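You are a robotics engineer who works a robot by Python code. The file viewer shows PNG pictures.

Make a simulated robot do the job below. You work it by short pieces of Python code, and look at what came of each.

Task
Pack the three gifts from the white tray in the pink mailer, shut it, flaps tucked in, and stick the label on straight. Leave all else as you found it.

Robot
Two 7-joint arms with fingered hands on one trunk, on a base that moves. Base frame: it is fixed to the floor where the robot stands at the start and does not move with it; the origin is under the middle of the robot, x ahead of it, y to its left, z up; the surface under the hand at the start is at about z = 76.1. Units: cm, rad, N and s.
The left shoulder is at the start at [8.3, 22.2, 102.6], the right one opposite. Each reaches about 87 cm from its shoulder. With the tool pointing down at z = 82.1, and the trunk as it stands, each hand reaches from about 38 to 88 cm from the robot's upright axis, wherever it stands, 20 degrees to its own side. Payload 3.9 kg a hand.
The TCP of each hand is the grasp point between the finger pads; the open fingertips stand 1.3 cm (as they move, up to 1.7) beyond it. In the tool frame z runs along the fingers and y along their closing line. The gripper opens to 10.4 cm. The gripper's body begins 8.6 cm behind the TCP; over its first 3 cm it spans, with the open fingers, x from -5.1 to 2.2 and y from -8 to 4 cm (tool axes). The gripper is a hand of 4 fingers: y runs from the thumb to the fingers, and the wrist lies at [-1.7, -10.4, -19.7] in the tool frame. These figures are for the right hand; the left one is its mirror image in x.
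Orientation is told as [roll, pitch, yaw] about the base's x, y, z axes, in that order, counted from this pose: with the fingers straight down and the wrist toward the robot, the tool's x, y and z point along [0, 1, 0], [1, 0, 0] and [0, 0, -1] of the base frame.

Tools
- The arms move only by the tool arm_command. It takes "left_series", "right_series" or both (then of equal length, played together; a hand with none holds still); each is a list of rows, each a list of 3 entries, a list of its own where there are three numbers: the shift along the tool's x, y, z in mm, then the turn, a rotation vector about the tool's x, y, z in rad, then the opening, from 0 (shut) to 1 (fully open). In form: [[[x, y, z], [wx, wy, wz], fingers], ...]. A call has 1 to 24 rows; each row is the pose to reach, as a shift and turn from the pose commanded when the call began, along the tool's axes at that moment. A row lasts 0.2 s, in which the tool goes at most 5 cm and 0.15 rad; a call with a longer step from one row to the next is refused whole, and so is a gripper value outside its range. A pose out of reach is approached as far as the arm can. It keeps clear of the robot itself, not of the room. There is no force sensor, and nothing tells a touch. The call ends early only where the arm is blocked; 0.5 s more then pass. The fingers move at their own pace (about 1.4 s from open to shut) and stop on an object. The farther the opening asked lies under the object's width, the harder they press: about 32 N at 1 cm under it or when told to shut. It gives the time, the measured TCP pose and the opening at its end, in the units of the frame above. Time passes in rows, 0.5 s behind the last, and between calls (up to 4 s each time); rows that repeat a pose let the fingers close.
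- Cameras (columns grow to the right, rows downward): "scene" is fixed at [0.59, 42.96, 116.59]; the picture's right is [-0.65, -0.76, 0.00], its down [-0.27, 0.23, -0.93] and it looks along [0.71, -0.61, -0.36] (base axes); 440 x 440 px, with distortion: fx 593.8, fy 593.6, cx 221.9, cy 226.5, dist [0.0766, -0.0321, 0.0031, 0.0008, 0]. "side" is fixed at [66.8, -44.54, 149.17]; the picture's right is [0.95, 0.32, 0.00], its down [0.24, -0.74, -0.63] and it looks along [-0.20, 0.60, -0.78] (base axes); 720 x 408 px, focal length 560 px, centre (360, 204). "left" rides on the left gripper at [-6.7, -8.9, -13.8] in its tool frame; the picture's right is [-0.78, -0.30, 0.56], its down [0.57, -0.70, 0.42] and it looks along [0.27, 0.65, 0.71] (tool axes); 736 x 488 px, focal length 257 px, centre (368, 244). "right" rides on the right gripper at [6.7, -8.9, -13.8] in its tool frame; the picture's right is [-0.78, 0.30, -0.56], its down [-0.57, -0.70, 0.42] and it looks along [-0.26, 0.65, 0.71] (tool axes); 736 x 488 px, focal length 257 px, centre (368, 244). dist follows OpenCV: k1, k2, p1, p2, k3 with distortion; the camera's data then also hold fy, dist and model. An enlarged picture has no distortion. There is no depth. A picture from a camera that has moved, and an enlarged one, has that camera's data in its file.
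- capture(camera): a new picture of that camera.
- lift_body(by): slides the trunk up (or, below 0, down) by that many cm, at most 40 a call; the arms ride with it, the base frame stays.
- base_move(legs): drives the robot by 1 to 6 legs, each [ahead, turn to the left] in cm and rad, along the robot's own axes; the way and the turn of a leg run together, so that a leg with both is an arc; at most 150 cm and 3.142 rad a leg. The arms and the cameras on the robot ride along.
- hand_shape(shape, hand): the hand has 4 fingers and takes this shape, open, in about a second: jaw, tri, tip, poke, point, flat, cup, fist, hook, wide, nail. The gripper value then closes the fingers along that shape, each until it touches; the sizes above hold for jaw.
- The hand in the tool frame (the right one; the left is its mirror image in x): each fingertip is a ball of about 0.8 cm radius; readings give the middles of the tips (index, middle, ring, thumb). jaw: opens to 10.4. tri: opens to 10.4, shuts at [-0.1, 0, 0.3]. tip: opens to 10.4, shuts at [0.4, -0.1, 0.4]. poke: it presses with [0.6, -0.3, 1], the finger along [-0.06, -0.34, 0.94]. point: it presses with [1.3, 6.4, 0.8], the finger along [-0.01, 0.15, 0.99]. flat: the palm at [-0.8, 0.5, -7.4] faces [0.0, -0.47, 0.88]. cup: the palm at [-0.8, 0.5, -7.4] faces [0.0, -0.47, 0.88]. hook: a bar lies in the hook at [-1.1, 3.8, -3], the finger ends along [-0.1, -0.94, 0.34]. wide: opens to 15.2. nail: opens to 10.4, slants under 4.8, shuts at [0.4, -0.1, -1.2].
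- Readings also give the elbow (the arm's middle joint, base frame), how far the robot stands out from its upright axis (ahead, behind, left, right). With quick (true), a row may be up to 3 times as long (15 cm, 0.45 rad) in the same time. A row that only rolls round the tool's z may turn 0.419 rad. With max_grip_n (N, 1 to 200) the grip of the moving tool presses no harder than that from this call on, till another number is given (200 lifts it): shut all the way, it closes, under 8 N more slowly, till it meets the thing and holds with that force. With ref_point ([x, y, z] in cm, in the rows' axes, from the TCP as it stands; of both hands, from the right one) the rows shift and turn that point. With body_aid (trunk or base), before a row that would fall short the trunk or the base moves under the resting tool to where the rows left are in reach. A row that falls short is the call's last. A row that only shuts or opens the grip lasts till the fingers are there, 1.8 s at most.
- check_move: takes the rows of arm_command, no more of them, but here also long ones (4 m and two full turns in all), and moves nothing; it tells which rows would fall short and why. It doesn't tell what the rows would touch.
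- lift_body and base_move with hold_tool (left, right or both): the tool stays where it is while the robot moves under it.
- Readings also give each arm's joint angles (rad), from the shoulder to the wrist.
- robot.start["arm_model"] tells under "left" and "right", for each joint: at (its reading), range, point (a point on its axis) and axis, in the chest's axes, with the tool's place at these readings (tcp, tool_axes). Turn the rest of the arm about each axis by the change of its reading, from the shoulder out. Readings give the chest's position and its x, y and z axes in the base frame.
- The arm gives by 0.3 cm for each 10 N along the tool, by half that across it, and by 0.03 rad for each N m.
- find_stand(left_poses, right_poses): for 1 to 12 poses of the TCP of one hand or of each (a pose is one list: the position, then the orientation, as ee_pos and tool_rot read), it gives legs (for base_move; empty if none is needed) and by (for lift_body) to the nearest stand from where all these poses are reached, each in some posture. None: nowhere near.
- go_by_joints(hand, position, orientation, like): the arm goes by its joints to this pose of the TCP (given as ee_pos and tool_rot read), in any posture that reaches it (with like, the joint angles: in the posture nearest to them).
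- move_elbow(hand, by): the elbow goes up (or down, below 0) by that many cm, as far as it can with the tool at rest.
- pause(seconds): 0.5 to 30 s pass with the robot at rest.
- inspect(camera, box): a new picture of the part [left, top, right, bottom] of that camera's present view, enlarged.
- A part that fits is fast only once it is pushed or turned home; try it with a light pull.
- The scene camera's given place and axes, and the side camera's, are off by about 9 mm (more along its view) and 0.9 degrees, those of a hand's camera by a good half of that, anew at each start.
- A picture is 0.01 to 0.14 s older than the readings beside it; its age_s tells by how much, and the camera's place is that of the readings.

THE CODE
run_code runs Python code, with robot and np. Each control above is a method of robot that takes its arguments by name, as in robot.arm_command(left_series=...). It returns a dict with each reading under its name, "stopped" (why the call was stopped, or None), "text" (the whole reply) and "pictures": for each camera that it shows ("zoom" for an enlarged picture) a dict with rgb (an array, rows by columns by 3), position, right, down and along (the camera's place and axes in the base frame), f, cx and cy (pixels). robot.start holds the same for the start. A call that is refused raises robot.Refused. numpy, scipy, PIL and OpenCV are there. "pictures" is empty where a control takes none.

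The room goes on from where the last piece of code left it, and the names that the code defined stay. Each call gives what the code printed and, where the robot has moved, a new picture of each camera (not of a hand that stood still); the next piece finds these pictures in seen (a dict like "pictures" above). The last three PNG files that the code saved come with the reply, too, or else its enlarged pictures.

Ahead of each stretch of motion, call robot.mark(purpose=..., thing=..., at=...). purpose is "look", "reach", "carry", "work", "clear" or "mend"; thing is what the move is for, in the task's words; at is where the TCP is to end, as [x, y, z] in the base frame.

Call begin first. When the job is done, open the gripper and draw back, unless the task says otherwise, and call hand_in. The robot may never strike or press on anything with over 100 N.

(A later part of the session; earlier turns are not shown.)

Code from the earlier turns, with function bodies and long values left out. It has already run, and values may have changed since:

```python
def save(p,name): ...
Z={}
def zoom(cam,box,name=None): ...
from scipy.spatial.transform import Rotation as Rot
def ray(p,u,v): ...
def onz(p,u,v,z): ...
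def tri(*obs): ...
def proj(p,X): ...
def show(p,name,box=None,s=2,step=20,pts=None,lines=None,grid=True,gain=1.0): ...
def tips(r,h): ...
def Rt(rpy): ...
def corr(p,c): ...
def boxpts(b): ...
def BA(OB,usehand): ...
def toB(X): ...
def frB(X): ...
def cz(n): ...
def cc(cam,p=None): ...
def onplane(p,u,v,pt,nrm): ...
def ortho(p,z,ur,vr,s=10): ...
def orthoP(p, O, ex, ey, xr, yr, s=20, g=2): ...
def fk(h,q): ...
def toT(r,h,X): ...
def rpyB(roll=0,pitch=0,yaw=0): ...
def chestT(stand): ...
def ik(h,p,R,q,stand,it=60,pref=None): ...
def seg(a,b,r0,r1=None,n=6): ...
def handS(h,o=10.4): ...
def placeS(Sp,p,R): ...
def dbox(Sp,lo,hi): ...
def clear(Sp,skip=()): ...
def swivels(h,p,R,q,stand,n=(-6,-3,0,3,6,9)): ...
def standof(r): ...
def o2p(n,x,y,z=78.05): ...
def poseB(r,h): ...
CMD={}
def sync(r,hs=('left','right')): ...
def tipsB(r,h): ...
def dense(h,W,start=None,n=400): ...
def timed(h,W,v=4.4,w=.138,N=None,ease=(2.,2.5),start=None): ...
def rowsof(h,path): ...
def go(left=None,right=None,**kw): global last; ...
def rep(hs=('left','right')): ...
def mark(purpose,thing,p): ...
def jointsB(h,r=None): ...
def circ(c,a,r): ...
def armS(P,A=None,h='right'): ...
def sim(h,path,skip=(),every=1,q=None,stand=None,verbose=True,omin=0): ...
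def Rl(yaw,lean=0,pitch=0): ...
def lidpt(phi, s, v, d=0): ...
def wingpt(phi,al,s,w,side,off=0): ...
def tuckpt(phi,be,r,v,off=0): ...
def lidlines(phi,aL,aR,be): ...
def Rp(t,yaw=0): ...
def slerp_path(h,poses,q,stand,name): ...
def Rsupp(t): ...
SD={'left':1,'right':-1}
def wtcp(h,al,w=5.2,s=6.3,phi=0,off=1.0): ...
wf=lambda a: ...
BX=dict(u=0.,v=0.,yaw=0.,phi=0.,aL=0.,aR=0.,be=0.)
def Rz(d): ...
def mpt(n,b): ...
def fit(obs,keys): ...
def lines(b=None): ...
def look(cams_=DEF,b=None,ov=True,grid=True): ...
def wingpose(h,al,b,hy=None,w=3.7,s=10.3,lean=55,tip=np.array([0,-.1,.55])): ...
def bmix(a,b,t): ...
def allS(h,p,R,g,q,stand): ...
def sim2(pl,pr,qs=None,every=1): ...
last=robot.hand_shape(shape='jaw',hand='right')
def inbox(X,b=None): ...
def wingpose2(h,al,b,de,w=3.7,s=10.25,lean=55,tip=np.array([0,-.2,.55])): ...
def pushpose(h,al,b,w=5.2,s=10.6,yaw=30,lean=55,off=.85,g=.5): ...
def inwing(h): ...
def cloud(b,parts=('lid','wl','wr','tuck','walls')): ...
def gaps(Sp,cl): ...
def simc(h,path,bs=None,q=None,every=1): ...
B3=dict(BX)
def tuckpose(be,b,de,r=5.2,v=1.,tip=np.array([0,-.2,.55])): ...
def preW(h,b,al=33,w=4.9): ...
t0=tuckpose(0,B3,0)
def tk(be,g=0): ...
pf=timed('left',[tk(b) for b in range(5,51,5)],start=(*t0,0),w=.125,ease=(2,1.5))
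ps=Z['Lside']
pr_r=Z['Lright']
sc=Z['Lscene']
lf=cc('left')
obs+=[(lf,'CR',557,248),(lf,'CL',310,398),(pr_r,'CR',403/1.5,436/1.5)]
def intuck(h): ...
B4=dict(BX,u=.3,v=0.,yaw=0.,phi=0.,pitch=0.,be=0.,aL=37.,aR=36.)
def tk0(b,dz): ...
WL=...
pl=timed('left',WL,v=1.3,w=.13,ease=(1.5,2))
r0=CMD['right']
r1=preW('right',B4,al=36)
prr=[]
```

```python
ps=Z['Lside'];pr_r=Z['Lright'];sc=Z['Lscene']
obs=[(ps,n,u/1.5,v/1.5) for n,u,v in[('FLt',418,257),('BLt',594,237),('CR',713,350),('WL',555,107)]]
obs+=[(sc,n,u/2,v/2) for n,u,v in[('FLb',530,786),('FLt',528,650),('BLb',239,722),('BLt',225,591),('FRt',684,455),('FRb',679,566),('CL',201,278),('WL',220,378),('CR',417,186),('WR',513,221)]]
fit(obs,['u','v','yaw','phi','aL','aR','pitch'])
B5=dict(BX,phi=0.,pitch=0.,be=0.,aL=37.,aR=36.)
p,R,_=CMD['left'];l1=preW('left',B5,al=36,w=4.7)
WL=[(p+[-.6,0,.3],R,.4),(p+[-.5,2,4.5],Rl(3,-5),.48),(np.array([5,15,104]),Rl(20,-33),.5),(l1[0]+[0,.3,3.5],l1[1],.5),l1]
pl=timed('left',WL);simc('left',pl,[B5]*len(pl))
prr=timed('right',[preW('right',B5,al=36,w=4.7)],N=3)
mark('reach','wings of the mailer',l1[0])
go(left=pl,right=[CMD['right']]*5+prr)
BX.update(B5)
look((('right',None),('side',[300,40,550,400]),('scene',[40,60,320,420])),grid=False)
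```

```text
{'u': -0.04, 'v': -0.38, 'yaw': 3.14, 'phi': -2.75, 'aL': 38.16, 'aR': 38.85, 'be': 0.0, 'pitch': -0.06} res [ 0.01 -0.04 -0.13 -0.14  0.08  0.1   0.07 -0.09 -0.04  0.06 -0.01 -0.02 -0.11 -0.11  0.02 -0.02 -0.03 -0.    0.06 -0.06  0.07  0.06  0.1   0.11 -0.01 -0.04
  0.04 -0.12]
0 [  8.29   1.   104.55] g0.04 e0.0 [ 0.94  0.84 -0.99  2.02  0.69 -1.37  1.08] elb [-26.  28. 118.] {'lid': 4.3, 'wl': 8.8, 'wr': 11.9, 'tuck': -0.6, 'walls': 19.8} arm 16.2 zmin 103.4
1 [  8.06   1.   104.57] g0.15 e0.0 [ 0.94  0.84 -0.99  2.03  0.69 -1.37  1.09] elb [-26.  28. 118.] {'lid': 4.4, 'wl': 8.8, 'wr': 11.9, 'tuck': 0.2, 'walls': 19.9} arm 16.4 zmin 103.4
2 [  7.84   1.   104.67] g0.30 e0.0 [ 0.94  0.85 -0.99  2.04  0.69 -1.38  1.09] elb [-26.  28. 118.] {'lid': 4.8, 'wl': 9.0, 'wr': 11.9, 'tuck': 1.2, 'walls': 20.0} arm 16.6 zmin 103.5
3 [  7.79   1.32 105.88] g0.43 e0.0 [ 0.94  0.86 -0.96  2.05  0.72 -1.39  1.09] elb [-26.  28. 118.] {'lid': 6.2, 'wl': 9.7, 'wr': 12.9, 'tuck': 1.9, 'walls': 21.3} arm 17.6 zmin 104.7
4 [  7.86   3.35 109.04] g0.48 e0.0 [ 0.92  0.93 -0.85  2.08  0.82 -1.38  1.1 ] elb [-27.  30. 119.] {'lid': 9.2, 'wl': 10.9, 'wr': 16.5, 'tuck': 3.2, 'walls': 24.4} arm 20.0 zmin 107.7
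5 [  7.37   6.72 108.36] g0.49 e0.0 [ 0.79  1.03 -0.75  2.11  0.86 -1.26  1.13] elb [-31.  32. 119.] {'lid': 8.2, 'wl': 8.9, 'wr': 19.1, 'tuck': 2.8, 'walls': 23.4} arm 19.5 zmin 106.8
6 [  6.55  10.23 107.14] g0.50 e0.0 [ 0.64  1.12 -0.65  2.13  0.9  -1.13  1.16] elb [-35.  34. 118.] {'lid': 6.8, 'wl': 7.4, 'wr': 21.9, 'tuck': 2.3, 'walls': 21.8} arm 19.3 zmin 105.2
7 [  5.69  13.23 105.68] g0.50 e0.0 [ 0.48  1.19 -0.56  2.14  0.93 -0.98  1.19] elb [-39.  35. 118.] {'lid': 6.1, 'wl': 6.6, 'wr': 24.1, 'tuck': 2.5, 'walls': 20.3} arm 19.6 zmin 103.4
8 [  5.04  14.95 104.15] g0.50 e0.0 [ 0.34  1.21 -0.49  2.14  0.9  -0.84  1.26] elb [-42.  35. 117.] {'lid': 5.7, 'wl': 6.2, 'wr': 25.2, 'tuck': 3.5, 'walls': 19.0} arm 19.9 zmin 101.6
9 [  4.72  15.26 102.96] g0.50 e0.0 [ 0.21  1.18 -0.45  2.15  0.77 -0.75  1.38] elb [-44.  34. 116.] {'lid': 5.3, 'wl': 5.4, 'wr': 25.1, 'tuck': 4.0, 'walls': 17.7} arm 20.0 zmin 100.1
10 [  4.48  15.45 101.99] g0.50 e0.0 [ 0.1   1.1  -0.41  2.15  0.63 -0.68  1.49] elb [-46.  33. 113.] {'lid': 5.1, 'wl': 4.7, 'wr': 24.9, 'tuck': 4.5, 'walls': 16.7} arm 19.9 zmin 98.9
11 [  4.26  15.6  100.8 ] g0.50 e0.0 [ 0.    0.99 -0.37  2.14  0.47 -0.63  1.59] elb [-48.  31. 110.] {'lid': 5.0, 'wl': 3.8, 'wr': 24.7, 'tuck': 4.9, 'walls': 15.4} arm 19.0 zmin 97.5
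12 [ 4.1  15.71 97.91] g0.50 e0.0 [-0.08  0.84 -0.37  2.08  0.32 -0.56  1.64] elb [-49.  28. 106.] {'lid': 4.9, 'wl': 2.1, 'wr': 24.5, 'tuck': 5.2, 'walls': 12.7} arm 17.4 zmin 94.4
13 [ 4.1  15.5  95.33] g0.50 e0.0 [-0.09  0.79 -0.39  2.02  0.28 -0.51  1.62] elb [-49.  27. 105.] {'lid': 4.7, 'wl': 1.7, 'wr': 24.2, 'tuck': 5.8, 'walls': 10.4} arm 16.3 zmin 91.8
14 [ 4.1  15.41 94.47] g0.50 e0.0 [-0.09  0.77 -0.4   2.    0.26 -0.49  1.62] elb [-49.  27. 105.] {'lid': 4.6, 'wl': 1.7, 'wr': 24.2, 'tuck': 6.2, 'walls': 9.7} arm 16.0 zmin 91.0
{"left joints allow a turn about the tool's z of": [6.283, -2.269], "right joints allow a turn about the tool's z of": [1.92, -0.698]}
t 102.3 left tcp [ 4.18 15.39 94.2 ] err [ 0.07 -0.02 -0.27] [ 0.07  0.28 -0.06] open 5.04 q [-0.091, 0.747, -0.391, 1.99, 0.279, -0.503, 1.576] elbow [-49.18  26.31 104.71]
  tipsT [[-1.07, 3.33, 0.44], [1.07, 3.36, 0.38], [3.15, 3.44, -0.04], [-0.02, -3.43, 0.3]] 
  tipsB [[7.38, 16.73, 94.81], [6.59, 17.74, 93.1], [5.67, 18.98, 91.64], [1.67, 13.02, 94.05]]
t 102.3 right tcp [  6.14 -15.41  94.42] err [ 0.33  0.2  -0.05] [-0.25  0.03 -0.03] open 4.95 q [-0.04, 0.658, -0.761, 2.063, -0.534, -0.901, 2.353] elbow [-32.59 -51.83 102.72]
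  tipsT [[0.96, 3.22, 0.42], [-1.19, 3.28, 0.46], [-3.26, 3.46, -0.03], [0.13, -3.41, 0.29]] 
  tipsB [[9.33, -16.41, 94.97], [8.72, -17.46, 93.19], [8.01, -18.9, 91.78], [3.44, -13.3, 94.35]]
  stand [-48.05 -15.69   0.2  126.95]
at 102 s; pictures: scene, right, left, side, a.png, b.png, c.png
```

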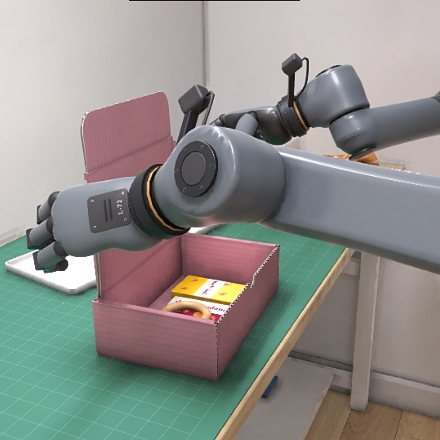

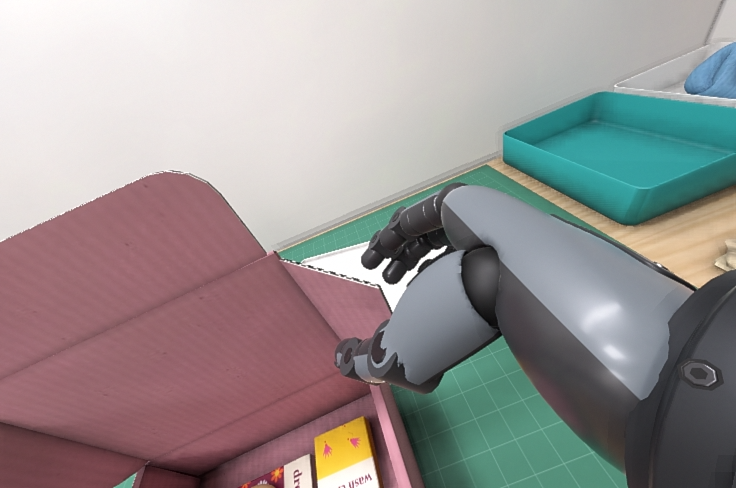

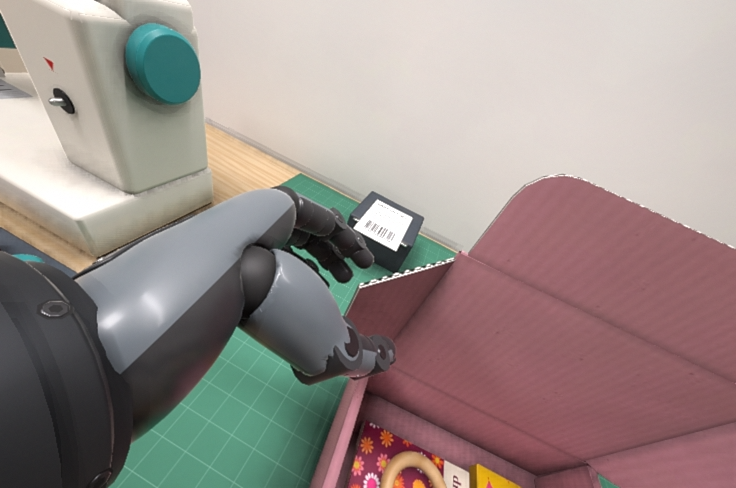

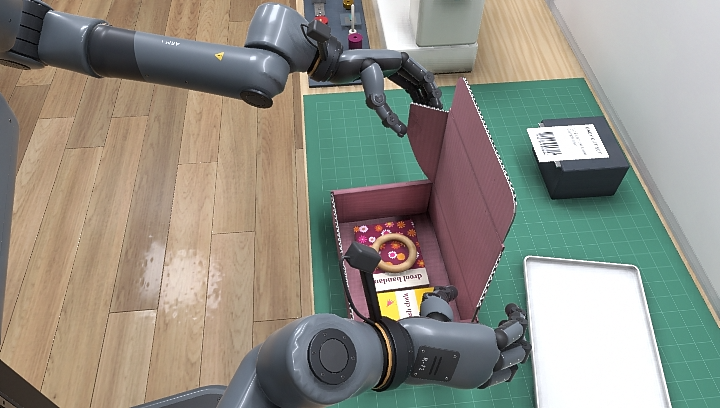

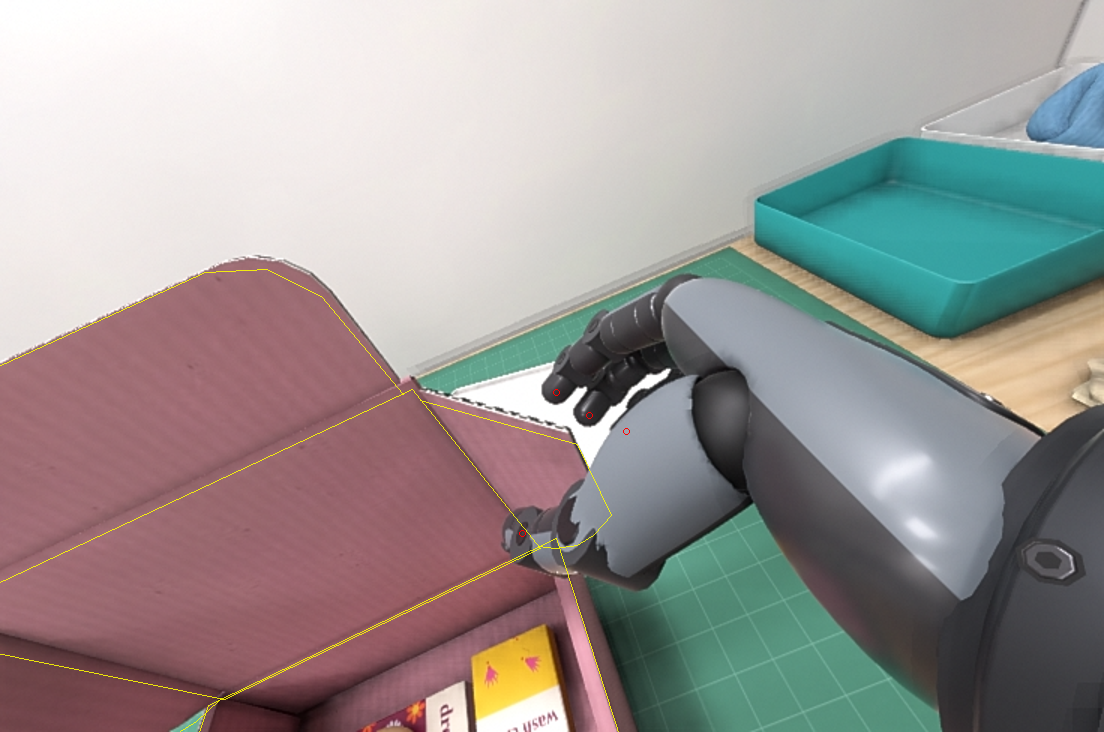

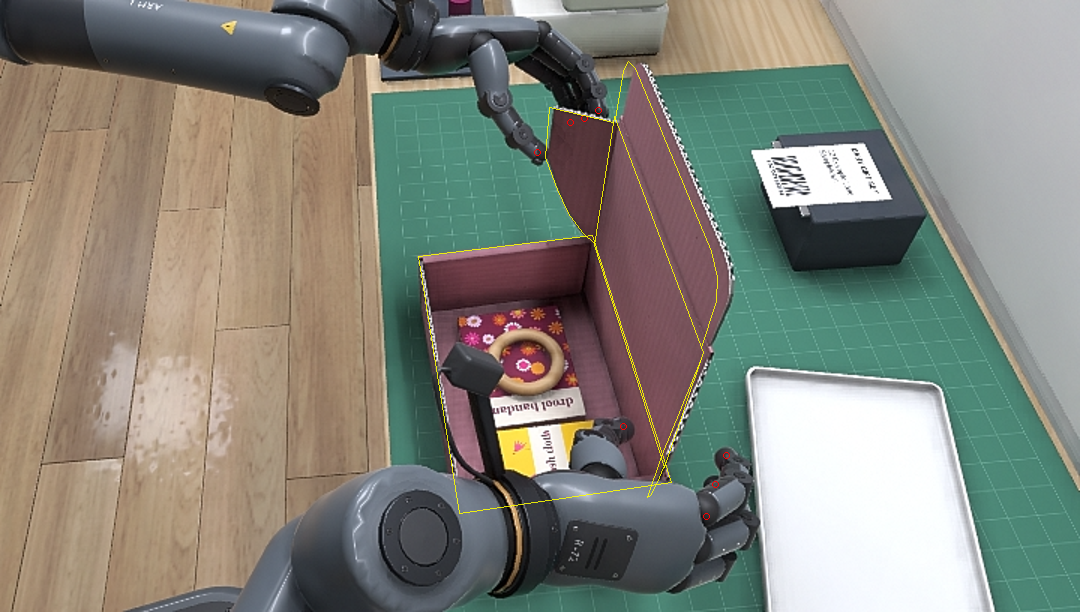

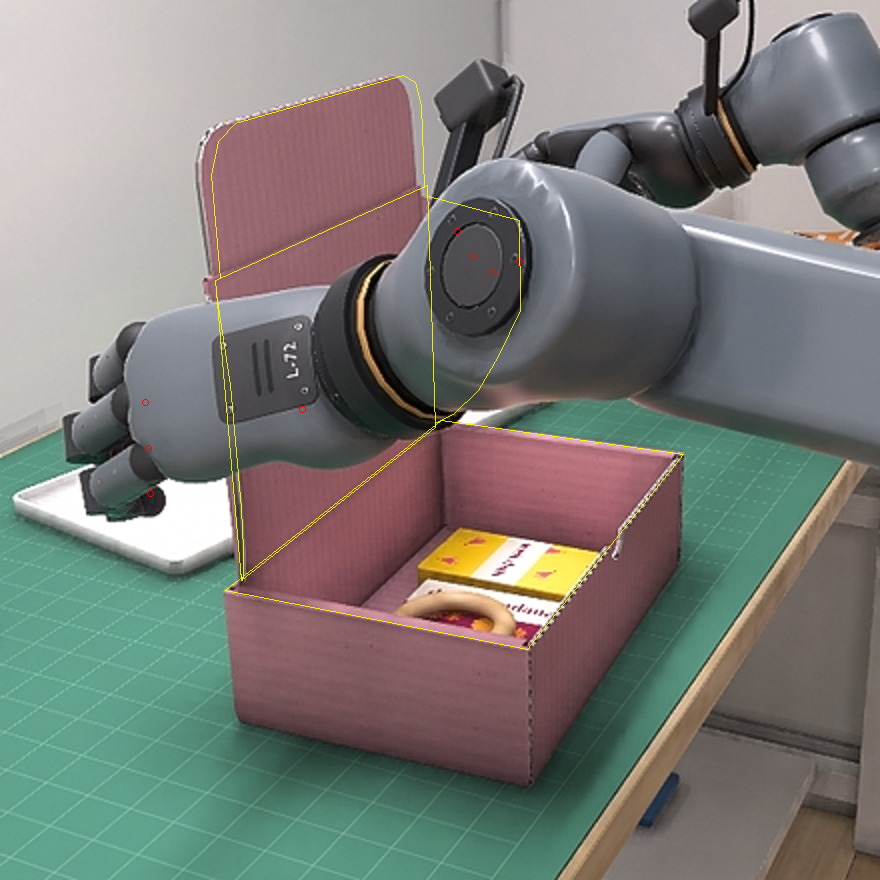

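```python
BX.update(phi=-2.,aL=38.,aR=38.);B5=dict(BX)
def wp3(h,al,b,de,pf=.6,w=4.6,s=11.0,lean=55,tip=np.array([0,-.2,.55]),dz=0,vm=0):
    sd=SD[h];R=Rz(b['yaw'])@Rot.from_euler('y',-pf*b['phi'],degrees=True).as_matrix()@Rl(sd*(al-vm),-sd*lean)@Rot.from_euler('x',de,degrees=True).as_matrix()
    return inbox(wingpt(b['phi'],al,s,w,sd),b)+[0,0,dz]-R@tip,R
def carryseq(pf,lean,de=33,vm=5,amax=98,phim=45):
    out=[]
    for al in np.linspace(38,amax,11):
        t=(al-38)/(amax-38);out.append((al,dict(B5,aL=al,aR=al,phi=-2+6*t),5+(de-5)*t,vm*t,-.15*t))
    for ph in np.linspace(4,phim,8)[1:]: out.append((amax,dict(B5,aL=amax,aR=amax,phi=ph),de,vm,-.15-.35*min(1,(ph-4)/20)))
    return out,{h:[(*wp3(h,al,b,d,pf,lean=lean,dz=dz,vm=v),0) for al,b,d,v,dz in out] for h in SD}
for pf,lean in[(.6,55),(.6,40),(.3,55),(1,30)]:
    print('pf',pf,'lean',lean);sq,PP=carryseq(pf,lean)
    sim2(PP['left'],PP['right'],every=5)
    print('   ',[gaps(placeS(handS('left',0),*PP['left'][k][:2]),cloud(sq[k][1],('lid','tuck','walls'))) for k in(10,14,17)])
    print('   ',robot.check_move(left_series=rowsof('left',PP['left']),right_series=rowsof('right',PP['right']))['text'].split('\n')[:-2])
```

```text
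pf 0.6 lean 55
0 gap 27.7 [ 4. 15. 95.] | L e0.0 [-0.04  0.85 -0.42  2.01  0.43 -0.53  1.58] [-48.  28. 107.] | R e0.0 [-0.01  0.7  -0.74  2.1  -0.39 -0.9   2.31] [-32. -53. 103.]
5 gap 20.1 [-18.  12. 103.] | L e0.0 [-0.18  0.53 -0.37  2.1   0.04 -0.76  1.81] [-51.  20. 101.] | R e0.0 [-0.07  0.46 -0.8   2.07 -0.61 -1.15  2.48] [-35. -47. 100.]
10 gap 7.8 [-19.   5. 102.] | L e0.0 [-0.27  0.21 -0.41  2.09 -0.34 -0.84  2.03] [-52.  11.  99.] | R e0.0 [-0.08  0.24 -0.86  1.94 -0.83 -1.3   2.75] [-36. -41.  98.]
15 gap 9.5 [-29.   4.  91.] | L e0.0 [-0.56 -0.09 -0.26  1.86 -0.72 -0.06  2.13] [-57.   1. 101.] | R e4.6 [-0.52 -0.06 -0.65  1.77 -1.54 -0.72  2.98] [-49. -34. 101.]
17 gap 8.2 [-31.   2.  89.] | L e0.0 [-0.57 -0.26 -0.13  1.71 -0.73  0.26  2.02] [-55.  -3. 102.] | R e10.5 [-0.52 -0.06 -0.65  1.76 -1.54 -0.72  2.98] [-49. -34. 101.]
    [{'lid': 2.9, 'tuck': 4.8, 'walls': 7.0}, {'lid': 3.1, 'tuck': 5.2, 'walls': 3.4}, {'lid': 3.2, 'tuck': 5.3, 'walls': 0.1}]
    ["left hand would fall short: row 17, 18 (row 17: the arm would meet the robot's body; short by 1.1 cm and 0.052 rad; another posture of the arm reaches the last pose; with body_aid the robot looks for a place from which the rows are in reach)", 'right hand would fall short: row 15, 16, 17, 18 (row 15: joint 7 at its end (1 is at the shoulder); short by 0.6 cm and 0.035 rad; another posture of the arm reaches the last pose; with body_aid the robot looks for a place from which the rows are in reach)']
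pf 0.6 lean 40
0 gap 23.8 [ -4.  13. 112.] | L e0.0 [ 0.09  0.9  -0.48  2.06  0.41 -0.86  1.57] [-45.  30. 108.] | R e0.0 [ 0.15  0.69 -0.79  2.15 -0.13 -1.25  2.08] [-27. -51. 104.]
5 gap 17.3 [-16.  11. 108.] | L e0.0 [ 0.02  0.72 -0.48  2.14  0.19 -1.11  1.91] [-46.  26. 104.] | R e0.0 [ 0.12  0.48 -0.82  2.13 -0.28 -1.5   2.34] [-29. -46. 101.]
10 gap 8.0 [-17.   6. 107.] | L e0.0 [-0.04  0.52 -0.51  2.15 -0.04 -1.24  2.22] [-47.  21. 101.] | R e0.0 [ 0.09  0.28 -0.86  2.03 -0.44 -1.58  2.65] [-31. -41.  99.]
15 gap 10.7 [-25.   6.  95.] | L e0.0 [-0.4   0.43 -0.5   2.04 -0.57 -0.62  2.45] [-57.  16. 101.] | R e0.0 [-0.17  0.32 -0.96  1.88 -0.98 -1.23  2.98] [-39. -44.  99.]
17 gap 11.9 [-27.   7.  90.] | L e0.0 [-0.52  0.22 -0.38  1.88 -0.9  -0.29  2.58] [-59.   9. 101.] | R e1.8 [-0.6  -0.08 -0.64  1.77 -1.54 -0.68  2.98] [-51. -34. 102.]
    [{'lid': 2.9, 'tuck': 4.9, 'walls': 7.5}, {'lid': 3.1, 'tuck': 5.3, 'walls': 3.7}, {'lid': 3.2, 'tuck': 5.1, 'walls': 0.3}]
    ['every row is in reach']
pf 0.3 lean 55
0 gap 27.7 [ 4. 15. 95.] | L e0.0 [-0.04  0.84 -0.41  2.01  0.42 -0.52  1.58] [-48.  28. 107.] | R e0.0 [-0.02  0.7  -0.75  2.1  -0.41 -0.89  2.31] [-32. -53. 103.]
5 gap 20.1 [-18.  12. 104.] | L e0.0 [-0.18  0.53 -0.37  2.1   0.05 -0.77  1.81] [-51.  21. 101.] | R e0.0 [-0.06  0.46 -0.8   2.08 -0.6  -1.16  2.48] [-35. -47. 100.]
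10 gap 7.7 [-18.   5. 103.] | L e0.0 [-0.26  0.22 -0.41  2.1  -0.32 -0.87  2.03] [-52.  12.  99.] | R e0.0 [-0.08  0.23 -0.86  1.94 -0.8  -1.31  2.73] [-36. -41.  98.]
15 gap 9.5 [-24.   5.  95.] | L e0.0 [-0.51  0.12 -0.38  1.99 -0.57 -0.41  2.13] [-58.   7. 100.] | R e0.0 [-0.31  0.2  -0.85  1.81 -1.22 -1.05  3.  ] [-43. -41.  99.]
17 gap 9.6 [-28.   5.  91.] | L e0.0 [-0.57  0.01 -0.31  1.9  -0.67 -0.2   2.14] [-59.   3. 101.] | R e2.2 [-0.55 -0.06 -0.66  1.74 -1.53 -0.73  3.  ] [-50. -34. 101.]
    [{'lid': 2.9, 'tuck': 4.8, 'walls': 7.1}, {'lid': 3.1, 'tuck': 5.3, 'walls': 3.5}, {'lid': 3.2, 'tuck': 5.1, 'walls': 0.3}]
    ['right hand would fall short: row 18 (row 18: joint 7 at its end (1 is at the shoulder); short by 1.0 cm and 0.035 rad; another posture of the arm reaches the last pose; with body_aid the robot looks for a place from which the rows are in reach)']
pf 1 lean 30
0 gap 19.1 [ -2.  11. 112.] | L e0.0 [ 0.22  0.91 -0.55  2.06  0.44 -1.08  1.55] [-42.  30. 109.] | R e0.0 [ 0.28  0.65 -0.8   2.14  0.01 -1.48  1.98] [-24. -49. 104.]
5 gap 14.9 [-13.  10. 110.] | L e0.0 [ 0.17  0.78 -0.54  2.13  0.31 -1.33  1.91] [-42.  28. 106.] | R e0.0 [ 0.24  0.46 -0.81  2.11 -0.09 -1.69  2.28] [-26. -45. 101.]
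10 gap 8.2 [-15.   6. 109.] | L e0.0 [ 0.08  0.61 -0.53  2.15  0.16 -1.42  2.26] [-44.  23. 103.] | R e0.0 [ 0.17  0.28 -0.82  2.05 -0.24 -1.72  2.62] [-29. -40.  99.]
15 gap 11.6 [-25.   7.  94.] | L e0.0 [-0.4   0.46 -0.5   1.99 -0.7  -0.54  2.61] [-57.  17. 102.] | R e0.0 [-0.3   0.21 -0.86  1.83 -1.16 -1.06  2.97] [-43. -41.  99.]
17 gap 11.5 [-34.   4.  89.] | L e0.0 [-0.59 -0.28 -0.04  1.74 -1.38  0.25  2.66] [-56.  -4. 102.] | R e6.6 [-0.51  0.   -0.67  1.78 -1.45 -0.73  2.97] [-49. -36. 100.]
    [{'lid': 2.8, 'tuck': 5.0, 'walls': 7.9}, {'lid': 3.1, 'tuck': 5.3, 'walls': 3.7}, {'lid': 3.2, 'tuck': 5.3, 'walls': 0.2}]
    ['right hand would fall short: row 17, 18 (row 17: joint 7 at its end (1 is at the shoulder); short by 0.6 cm and 0.052 rad; another posture of the arm reaches the last pose; with body_aid the robot looks for a place from which the rows are in reach)']
at 102 s; pictures: scene, side
```

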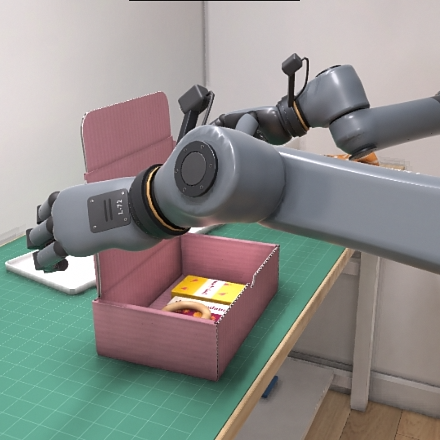

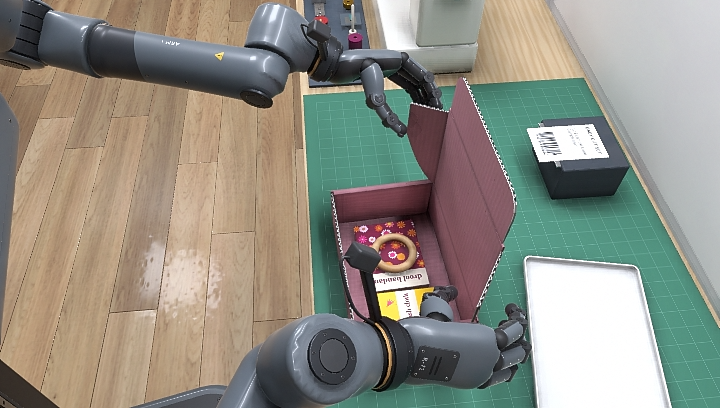

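```python
sq,PP=carryseq(.35,40,de=33,vm=6,amax=101)
sim2(PP['left'],PP['right'],every=5)
txt=robot.check_move(left_series=rowsof('left',PP['left']),right_series=rowsof('right',PP['right']))['text'];print(txt)
P_={h:timed(h,[(*PP[h][0][:2],.3)],N=4)+[PP[h][0]] for h in SD}
F_={h:timed(h,PP[h][1:11],start=PP[h][0],N=10,ease=(1.5,2)) for h in SD}
if txt.startswith('every'):
    mark('work','wings of the mailer',PP['left'][10][0])
    go(left=P_['left']+F_['left'],right=P_['right']+F_['right'],max_grip_n=35)
    BX.update(phi=4,aL=95,aR=95)
    look((('right',None),('side',[300,40,550,400]),('left',None)),grid=False)
```

```text
0 gap 23.8 [ -5.  13. 112.] | L e0.0 [ 0.09  0.89 -0.48  2.06  0.4  -0.85  1.57] [-45.  30. 108.] | R e0.0 [ 0.15  0.69 -0.79  2.15 -0.15 -1.25  2.09] [-27. -51. 104.]
5 gap 16.5 [-16.  10. 108.] | L e0.0 [ 0.02  0.71 -0.48  2.14  0.17 -1.14  1.92] [-46.  26. 104.] | R e0.0 [ 0.13  0.46 -0.82  2.12 -0.28 -1.51  2.35] [-29. -46. 101.]
10 gap 6.3 [-16.   5. 107.] | L e0.0 [-0.03  0.5  -0.52  2.15 -0.06 -1.29  2.24] [-46.  20. 101.] | R e0.0 [ 0.1   0.25 -0.86  2.01 -0.45 -1.62  2.67] [-31. -40.  99.]
15 gap 8.4 [-23.   5.  99.] | L e0.0 [-0.31  0.5  -0.56  2.11 -0.39 -0.88  2.4 ] [-55.  18. 102.] | R e0.0 [-0.04  0.36 -1.02  1.95 -0.74 -1.43  2.94] [-35. -44.  99.]
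17 gap 9.1 [-25.   6.  95.] | L e0.0 [-0.4   0.45 -0.54  2.03 -0.55 -0.7   2.49] [-57.  16. 102.] | R e0.0 [-0.16  0.31 -1.    1.86 -0.92 -1.29  3.  ] [-39. -43.  99.]
every row is in reach
left fingertips at the last pose, as now bent (base frame): [[50.7, 9.9, 87.2], [49.7, 9.4, 85.4], [48.4, 8.7, 83.9], [50.6, 3.3, 88.6]]
right fingertips at the last pose, as now bent (base frame): [[63.4, -13.9, 87.3], [62.2, -14.4, 85.6], [61.0, -15.2, 84.0], [57.9, -10.2, 88.8]]
{"left joints allow a turn about the tool's z of": [6.283, -1.222], "right joints allow a turn about the tool's z of": [0.698, -5.061]}
t 107.2 left tcp [ 1.82 11.31 94.41] err [0.14 0.75 0.09] [ 2.7  -0.02  1.51] open 0.1 q [-0.019, 0.494, -0.532, 2.135, -0.11, -1.318, 2.253] elbow [-46.13  20.04 100.93]
  tipsT [[-0.73, 0.37, 0.4], [1.16, 0.7, 0.26], [3.05, 0.45, 0.18], [0.13, -1.13, 0.23]] 
  tipsB [[2.7, 11.54, 94.5], [1.28, 11.72, 93.21], [-0.22, 11.35, 92.1], [1.63, 10.18, 94.59]]
t 107.2 right tcp [  3.   -11.71  94.5 ] err [ 0.13 -0.66  0.18] [-2.65 -0.41 -1.65] open 0.01 q [0.11, 0.23, -0.853, 1.988, -0.485, -1.665, 2.651] elbow [-30.48 -39.28  98.59]
  tipsT [[0.68, 0.42, 0.54], [-1.1, 0.86, 0.32], [-3.0, 0.64, 0.12], [-0.1, -1.07, 0.19]] 
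  tipsB [[3.96, -11.83, 94.45], [2.64, -12.29, 93.24], [1.04, -12.17, 92.18], [2.71, -10.68, 94.7]]
  stand [-48.23 -15.81   0.2  126.92]
at 107 s; pictures: scene, right, left, side, a.png, b.png, c.png
```

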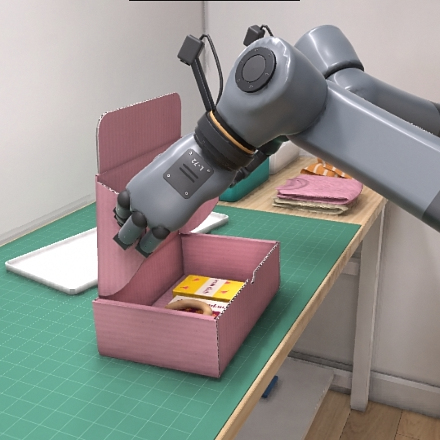

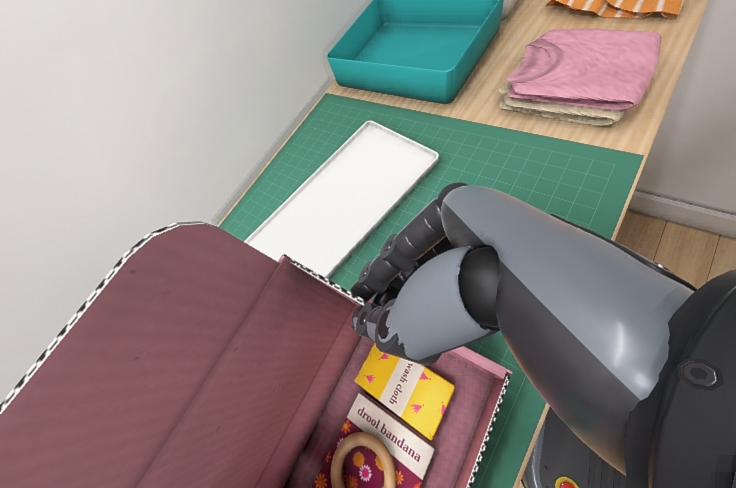

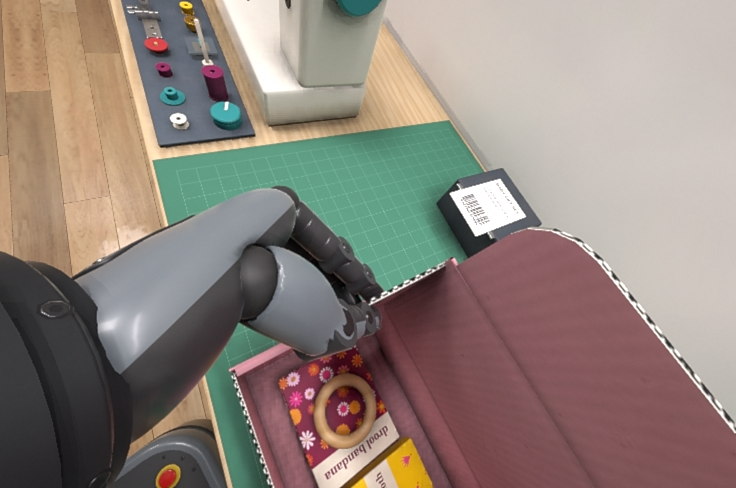

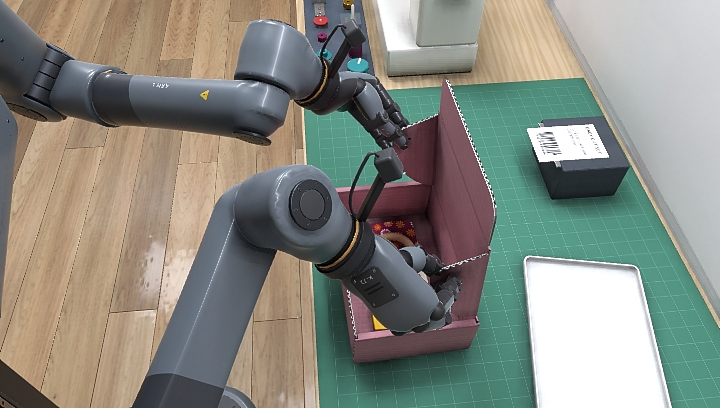

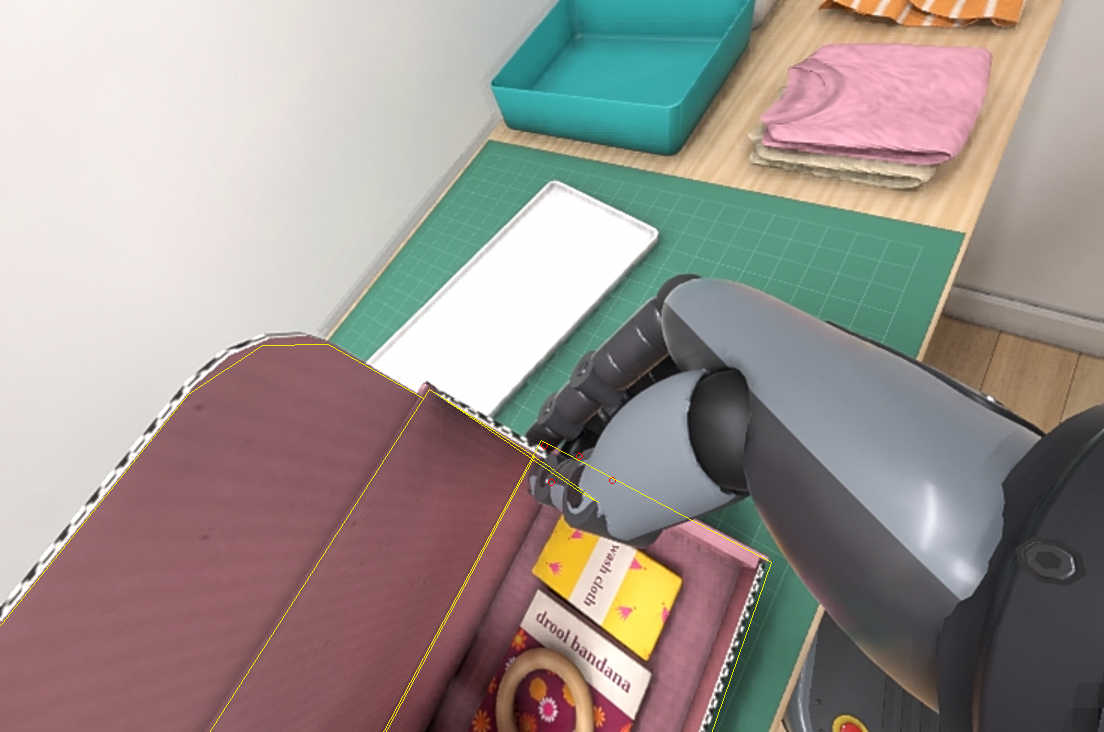

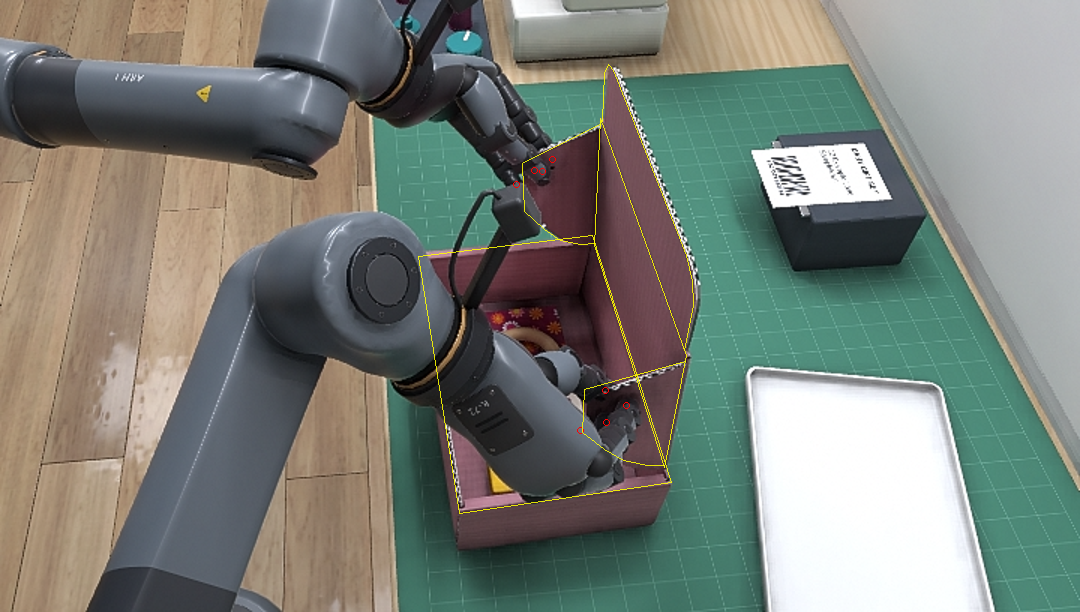

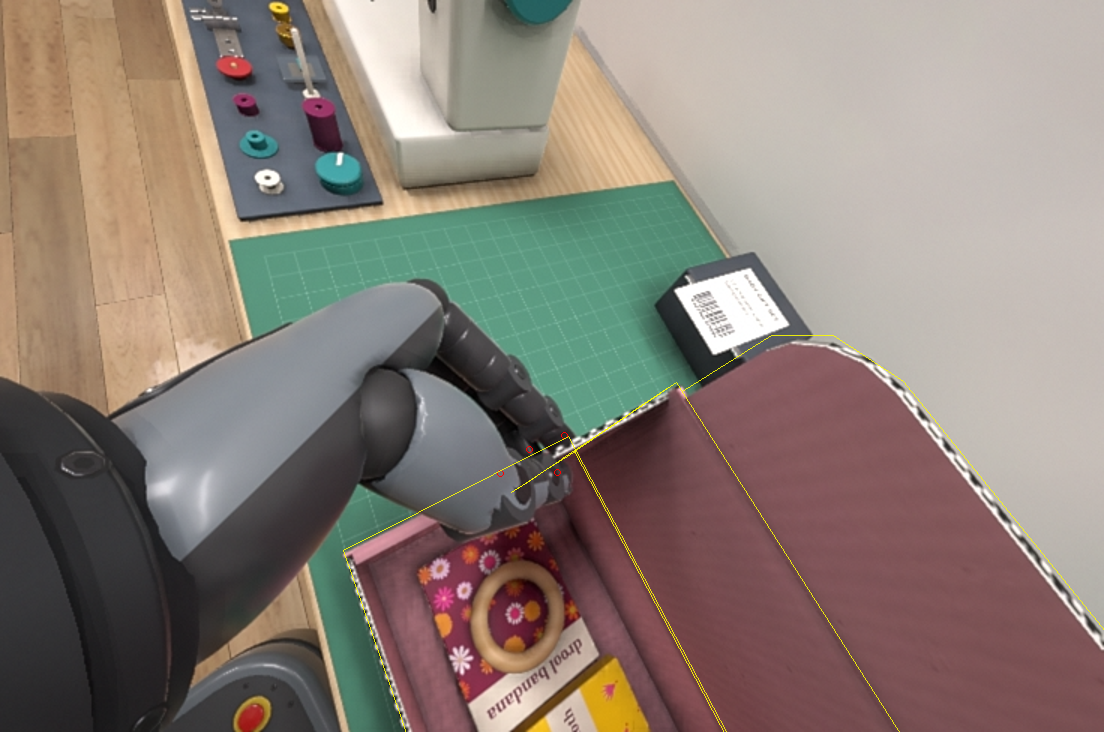

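```python
for h in SD: print(h,((tipsB(last,h)-[BX['u'],BX['v'],0])@Rz(BX['yaw'])).round(2).tolist())
look((('right',[250,215,450,375]),('side',[370,100,500,370]),('left',[300,215,500,375])),grid=False)
```

```text
left [[3.39, 11.75, 94.5], [1.98, 12.0, 93.21], [0.46, 11.71, 92.1], [2.25, 10.44, 94.59]]
right [[3.37, -11.66, 94.45], [2.03, -12.05, 93.24], [0.44, -11.83, 92.18], [2.19, -10.44, 94.7]]
at 107 s; pictures: a.png, b.png, c.png
```

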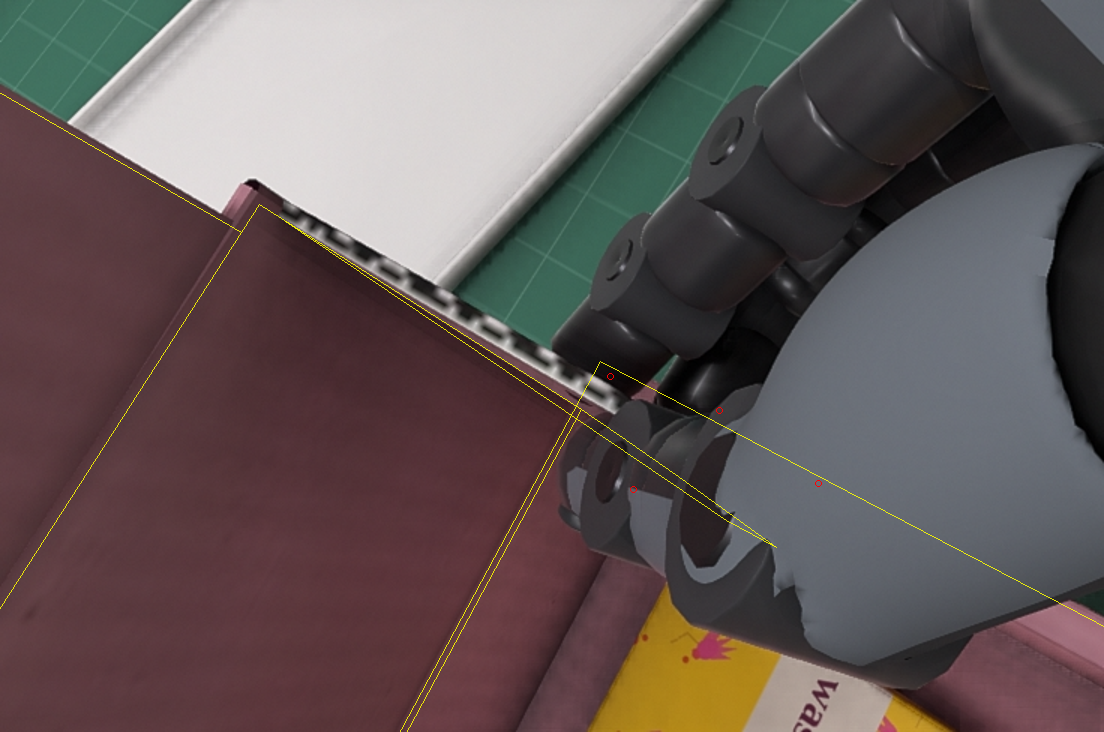

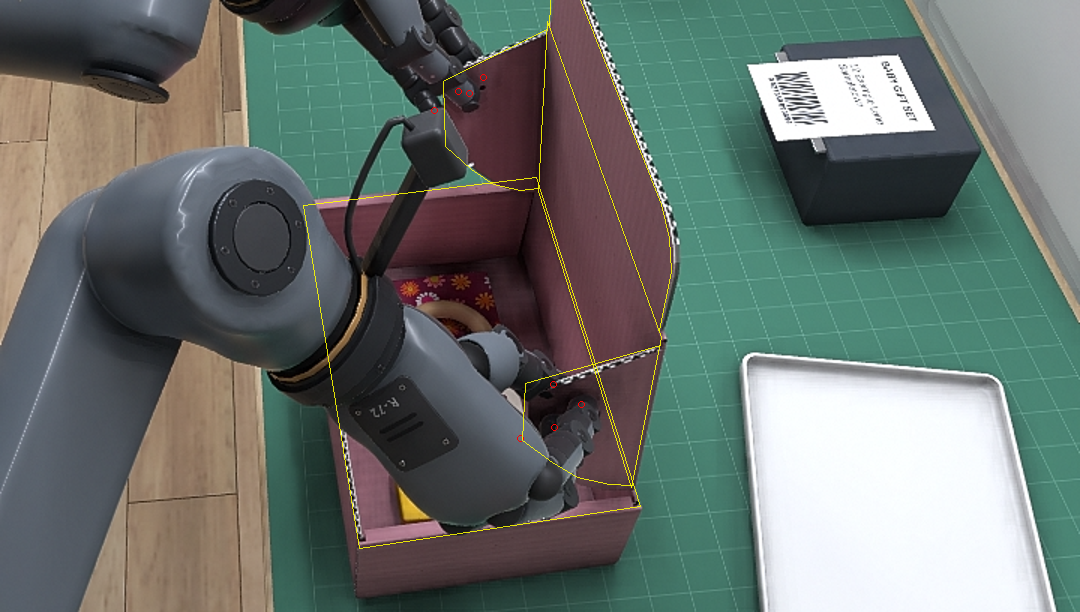

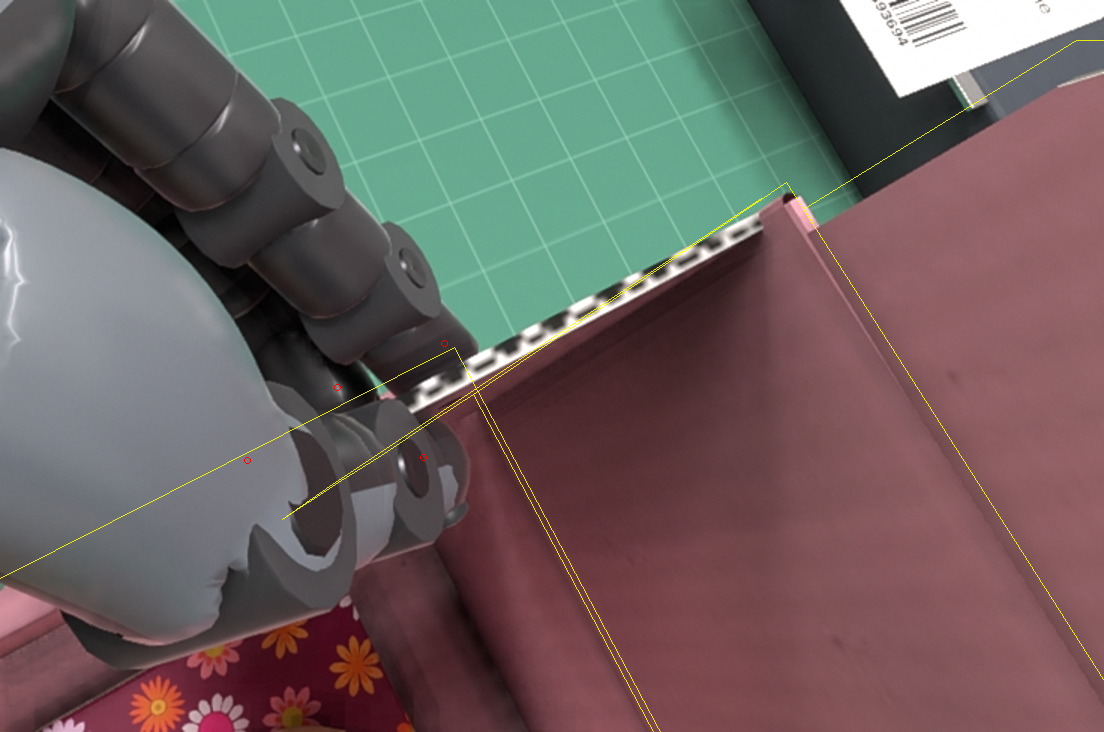

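```python
def cp(h,ph,al=102.5):
    return (*wp3(h,al,dict(B5,phi=ph),33,.35,lean=40,dz=-.15-.35*min(1,(ph-4)/20),vm=6+al-101),0)
F_={h:timed(h,[cp(h,p) for p in(10,17,24,32)],N=7,ease=(1.5,2)) for h in SD}
mark('work','lid of the mailer',F_['left'][-1][0])
go(left=F_['left'],right=F_['right'])
BX.update(phi=31,aL=94,aR=94)
look((('scene',[60,100,320,400]),('side',[310,100,520,380]),('left',None)),grid=False)
```

```text
{"left joints allow a turn about the tool's z of": [0.698, -1.745], "right joints allow a turn about the tool's z of": [0.698, -5.061]}
STOP t: 109.1
left_ee_pos: [50.89, 7.76, 90.62]
left_tool_rot: [-1.0, 0.334, 1.706]
left_opening: 0.01
left_shape: jaw
left_fingertips: [[-0.73, 0.37, 0.4], [1.16, 0.95, 0.55], [2.92, -0.25, -0.32], [0.57, -0.96, 0.07]]
left_joint angles: [-0.309, 0.473, -0.546, 2.108, -0.436, -0.913, 2.41]
left_elbow: [0.72, -8.29, 101.2]
right_ee_pos: [61.63, -12.61, 90.97]
right_tool_rot: [1.007, 0.329, -0.737]
right_opening: 0.0
right_shape: jaw
right_fingertips: [[0.69, 0.51, 0.5], [-1.08, 1.05, 0.47], [-2.93, -0.22, -0.19], [-0.6, -0.91, 0.14]]
right_joint angles: [-0.168, 0.209, -0.916, 1.918, -0.885, -1.367, 2.822]
right_elbow: [39.12, -54.17, 98.47]
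left joints allow a turn about the tool's z of: [0.698, -1.745]
right joints allow a turn about the tool's z of: [0.698, -5.061]
trunk travel left (down, up): [-72.2, 21.8]
robot x, y, heading: [20.93, -35.72, 0.627]
stands out: [51.9, 24.3, 41.2, 32.8]
chest position: [20.52, -35.66, 126.91]
chest axes: [[0.8085, 0.5886, 0.0031], [-0.5886, 0.8085, 0.0002], [-0.0024, -0.0019, 1.0]]
t 109.1 left tcp [-2.75 11.03 90.62] err [-0.04  0.83  0.41] [ 1.37 -1.29  2.35] open 0.01 q [-0.309, 0.473, -0.546, 2.108, -0.436, -0.913, 2.41] elbow [-55.05  17.35 101.2 ]
  tipsT [[-0.73, 0.37, 0.4], [1.16, 0.95, 0.55], [2.92, -0.25, -0.32], [0.57, -0.96, 0.07]] 
  tipsB [[-1.91, 11.27, 90.87], [-2.77, 11.53, 89.11], [-4.8, 10.62, 88.54], [-3.3, 10.07, 90.45]]
t 109.1 right tcp [ -1.48 -11.97  90.97] err [ 0.06 -0.79  0.76] [-1.33 -1.9  -2.52] open 0.0 q [-0.168, 0.209, -0.916, 1.918, -0.885, -1.367, 2.822] elbow [-39.26 -40.36  98.47]
  tipsT [[0.69, 0.51, 0.5], [-1.08, 1.05, 0.47], [-2.93, -0.22, -0.19], [-0.6, -0.91, 0.14]] 
  tipsB [[-0.52, -12.19, 91.1], [-1.4, -12.61, 89.53], [-3.45, -11.75, 88.79], [-2.08, -11.08, 90.71]]
  stand [-48.46 -15.78   0.2  126.91]
at 109 s; pictures: scene, right, left, side, a.png, b.png, c.png
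```

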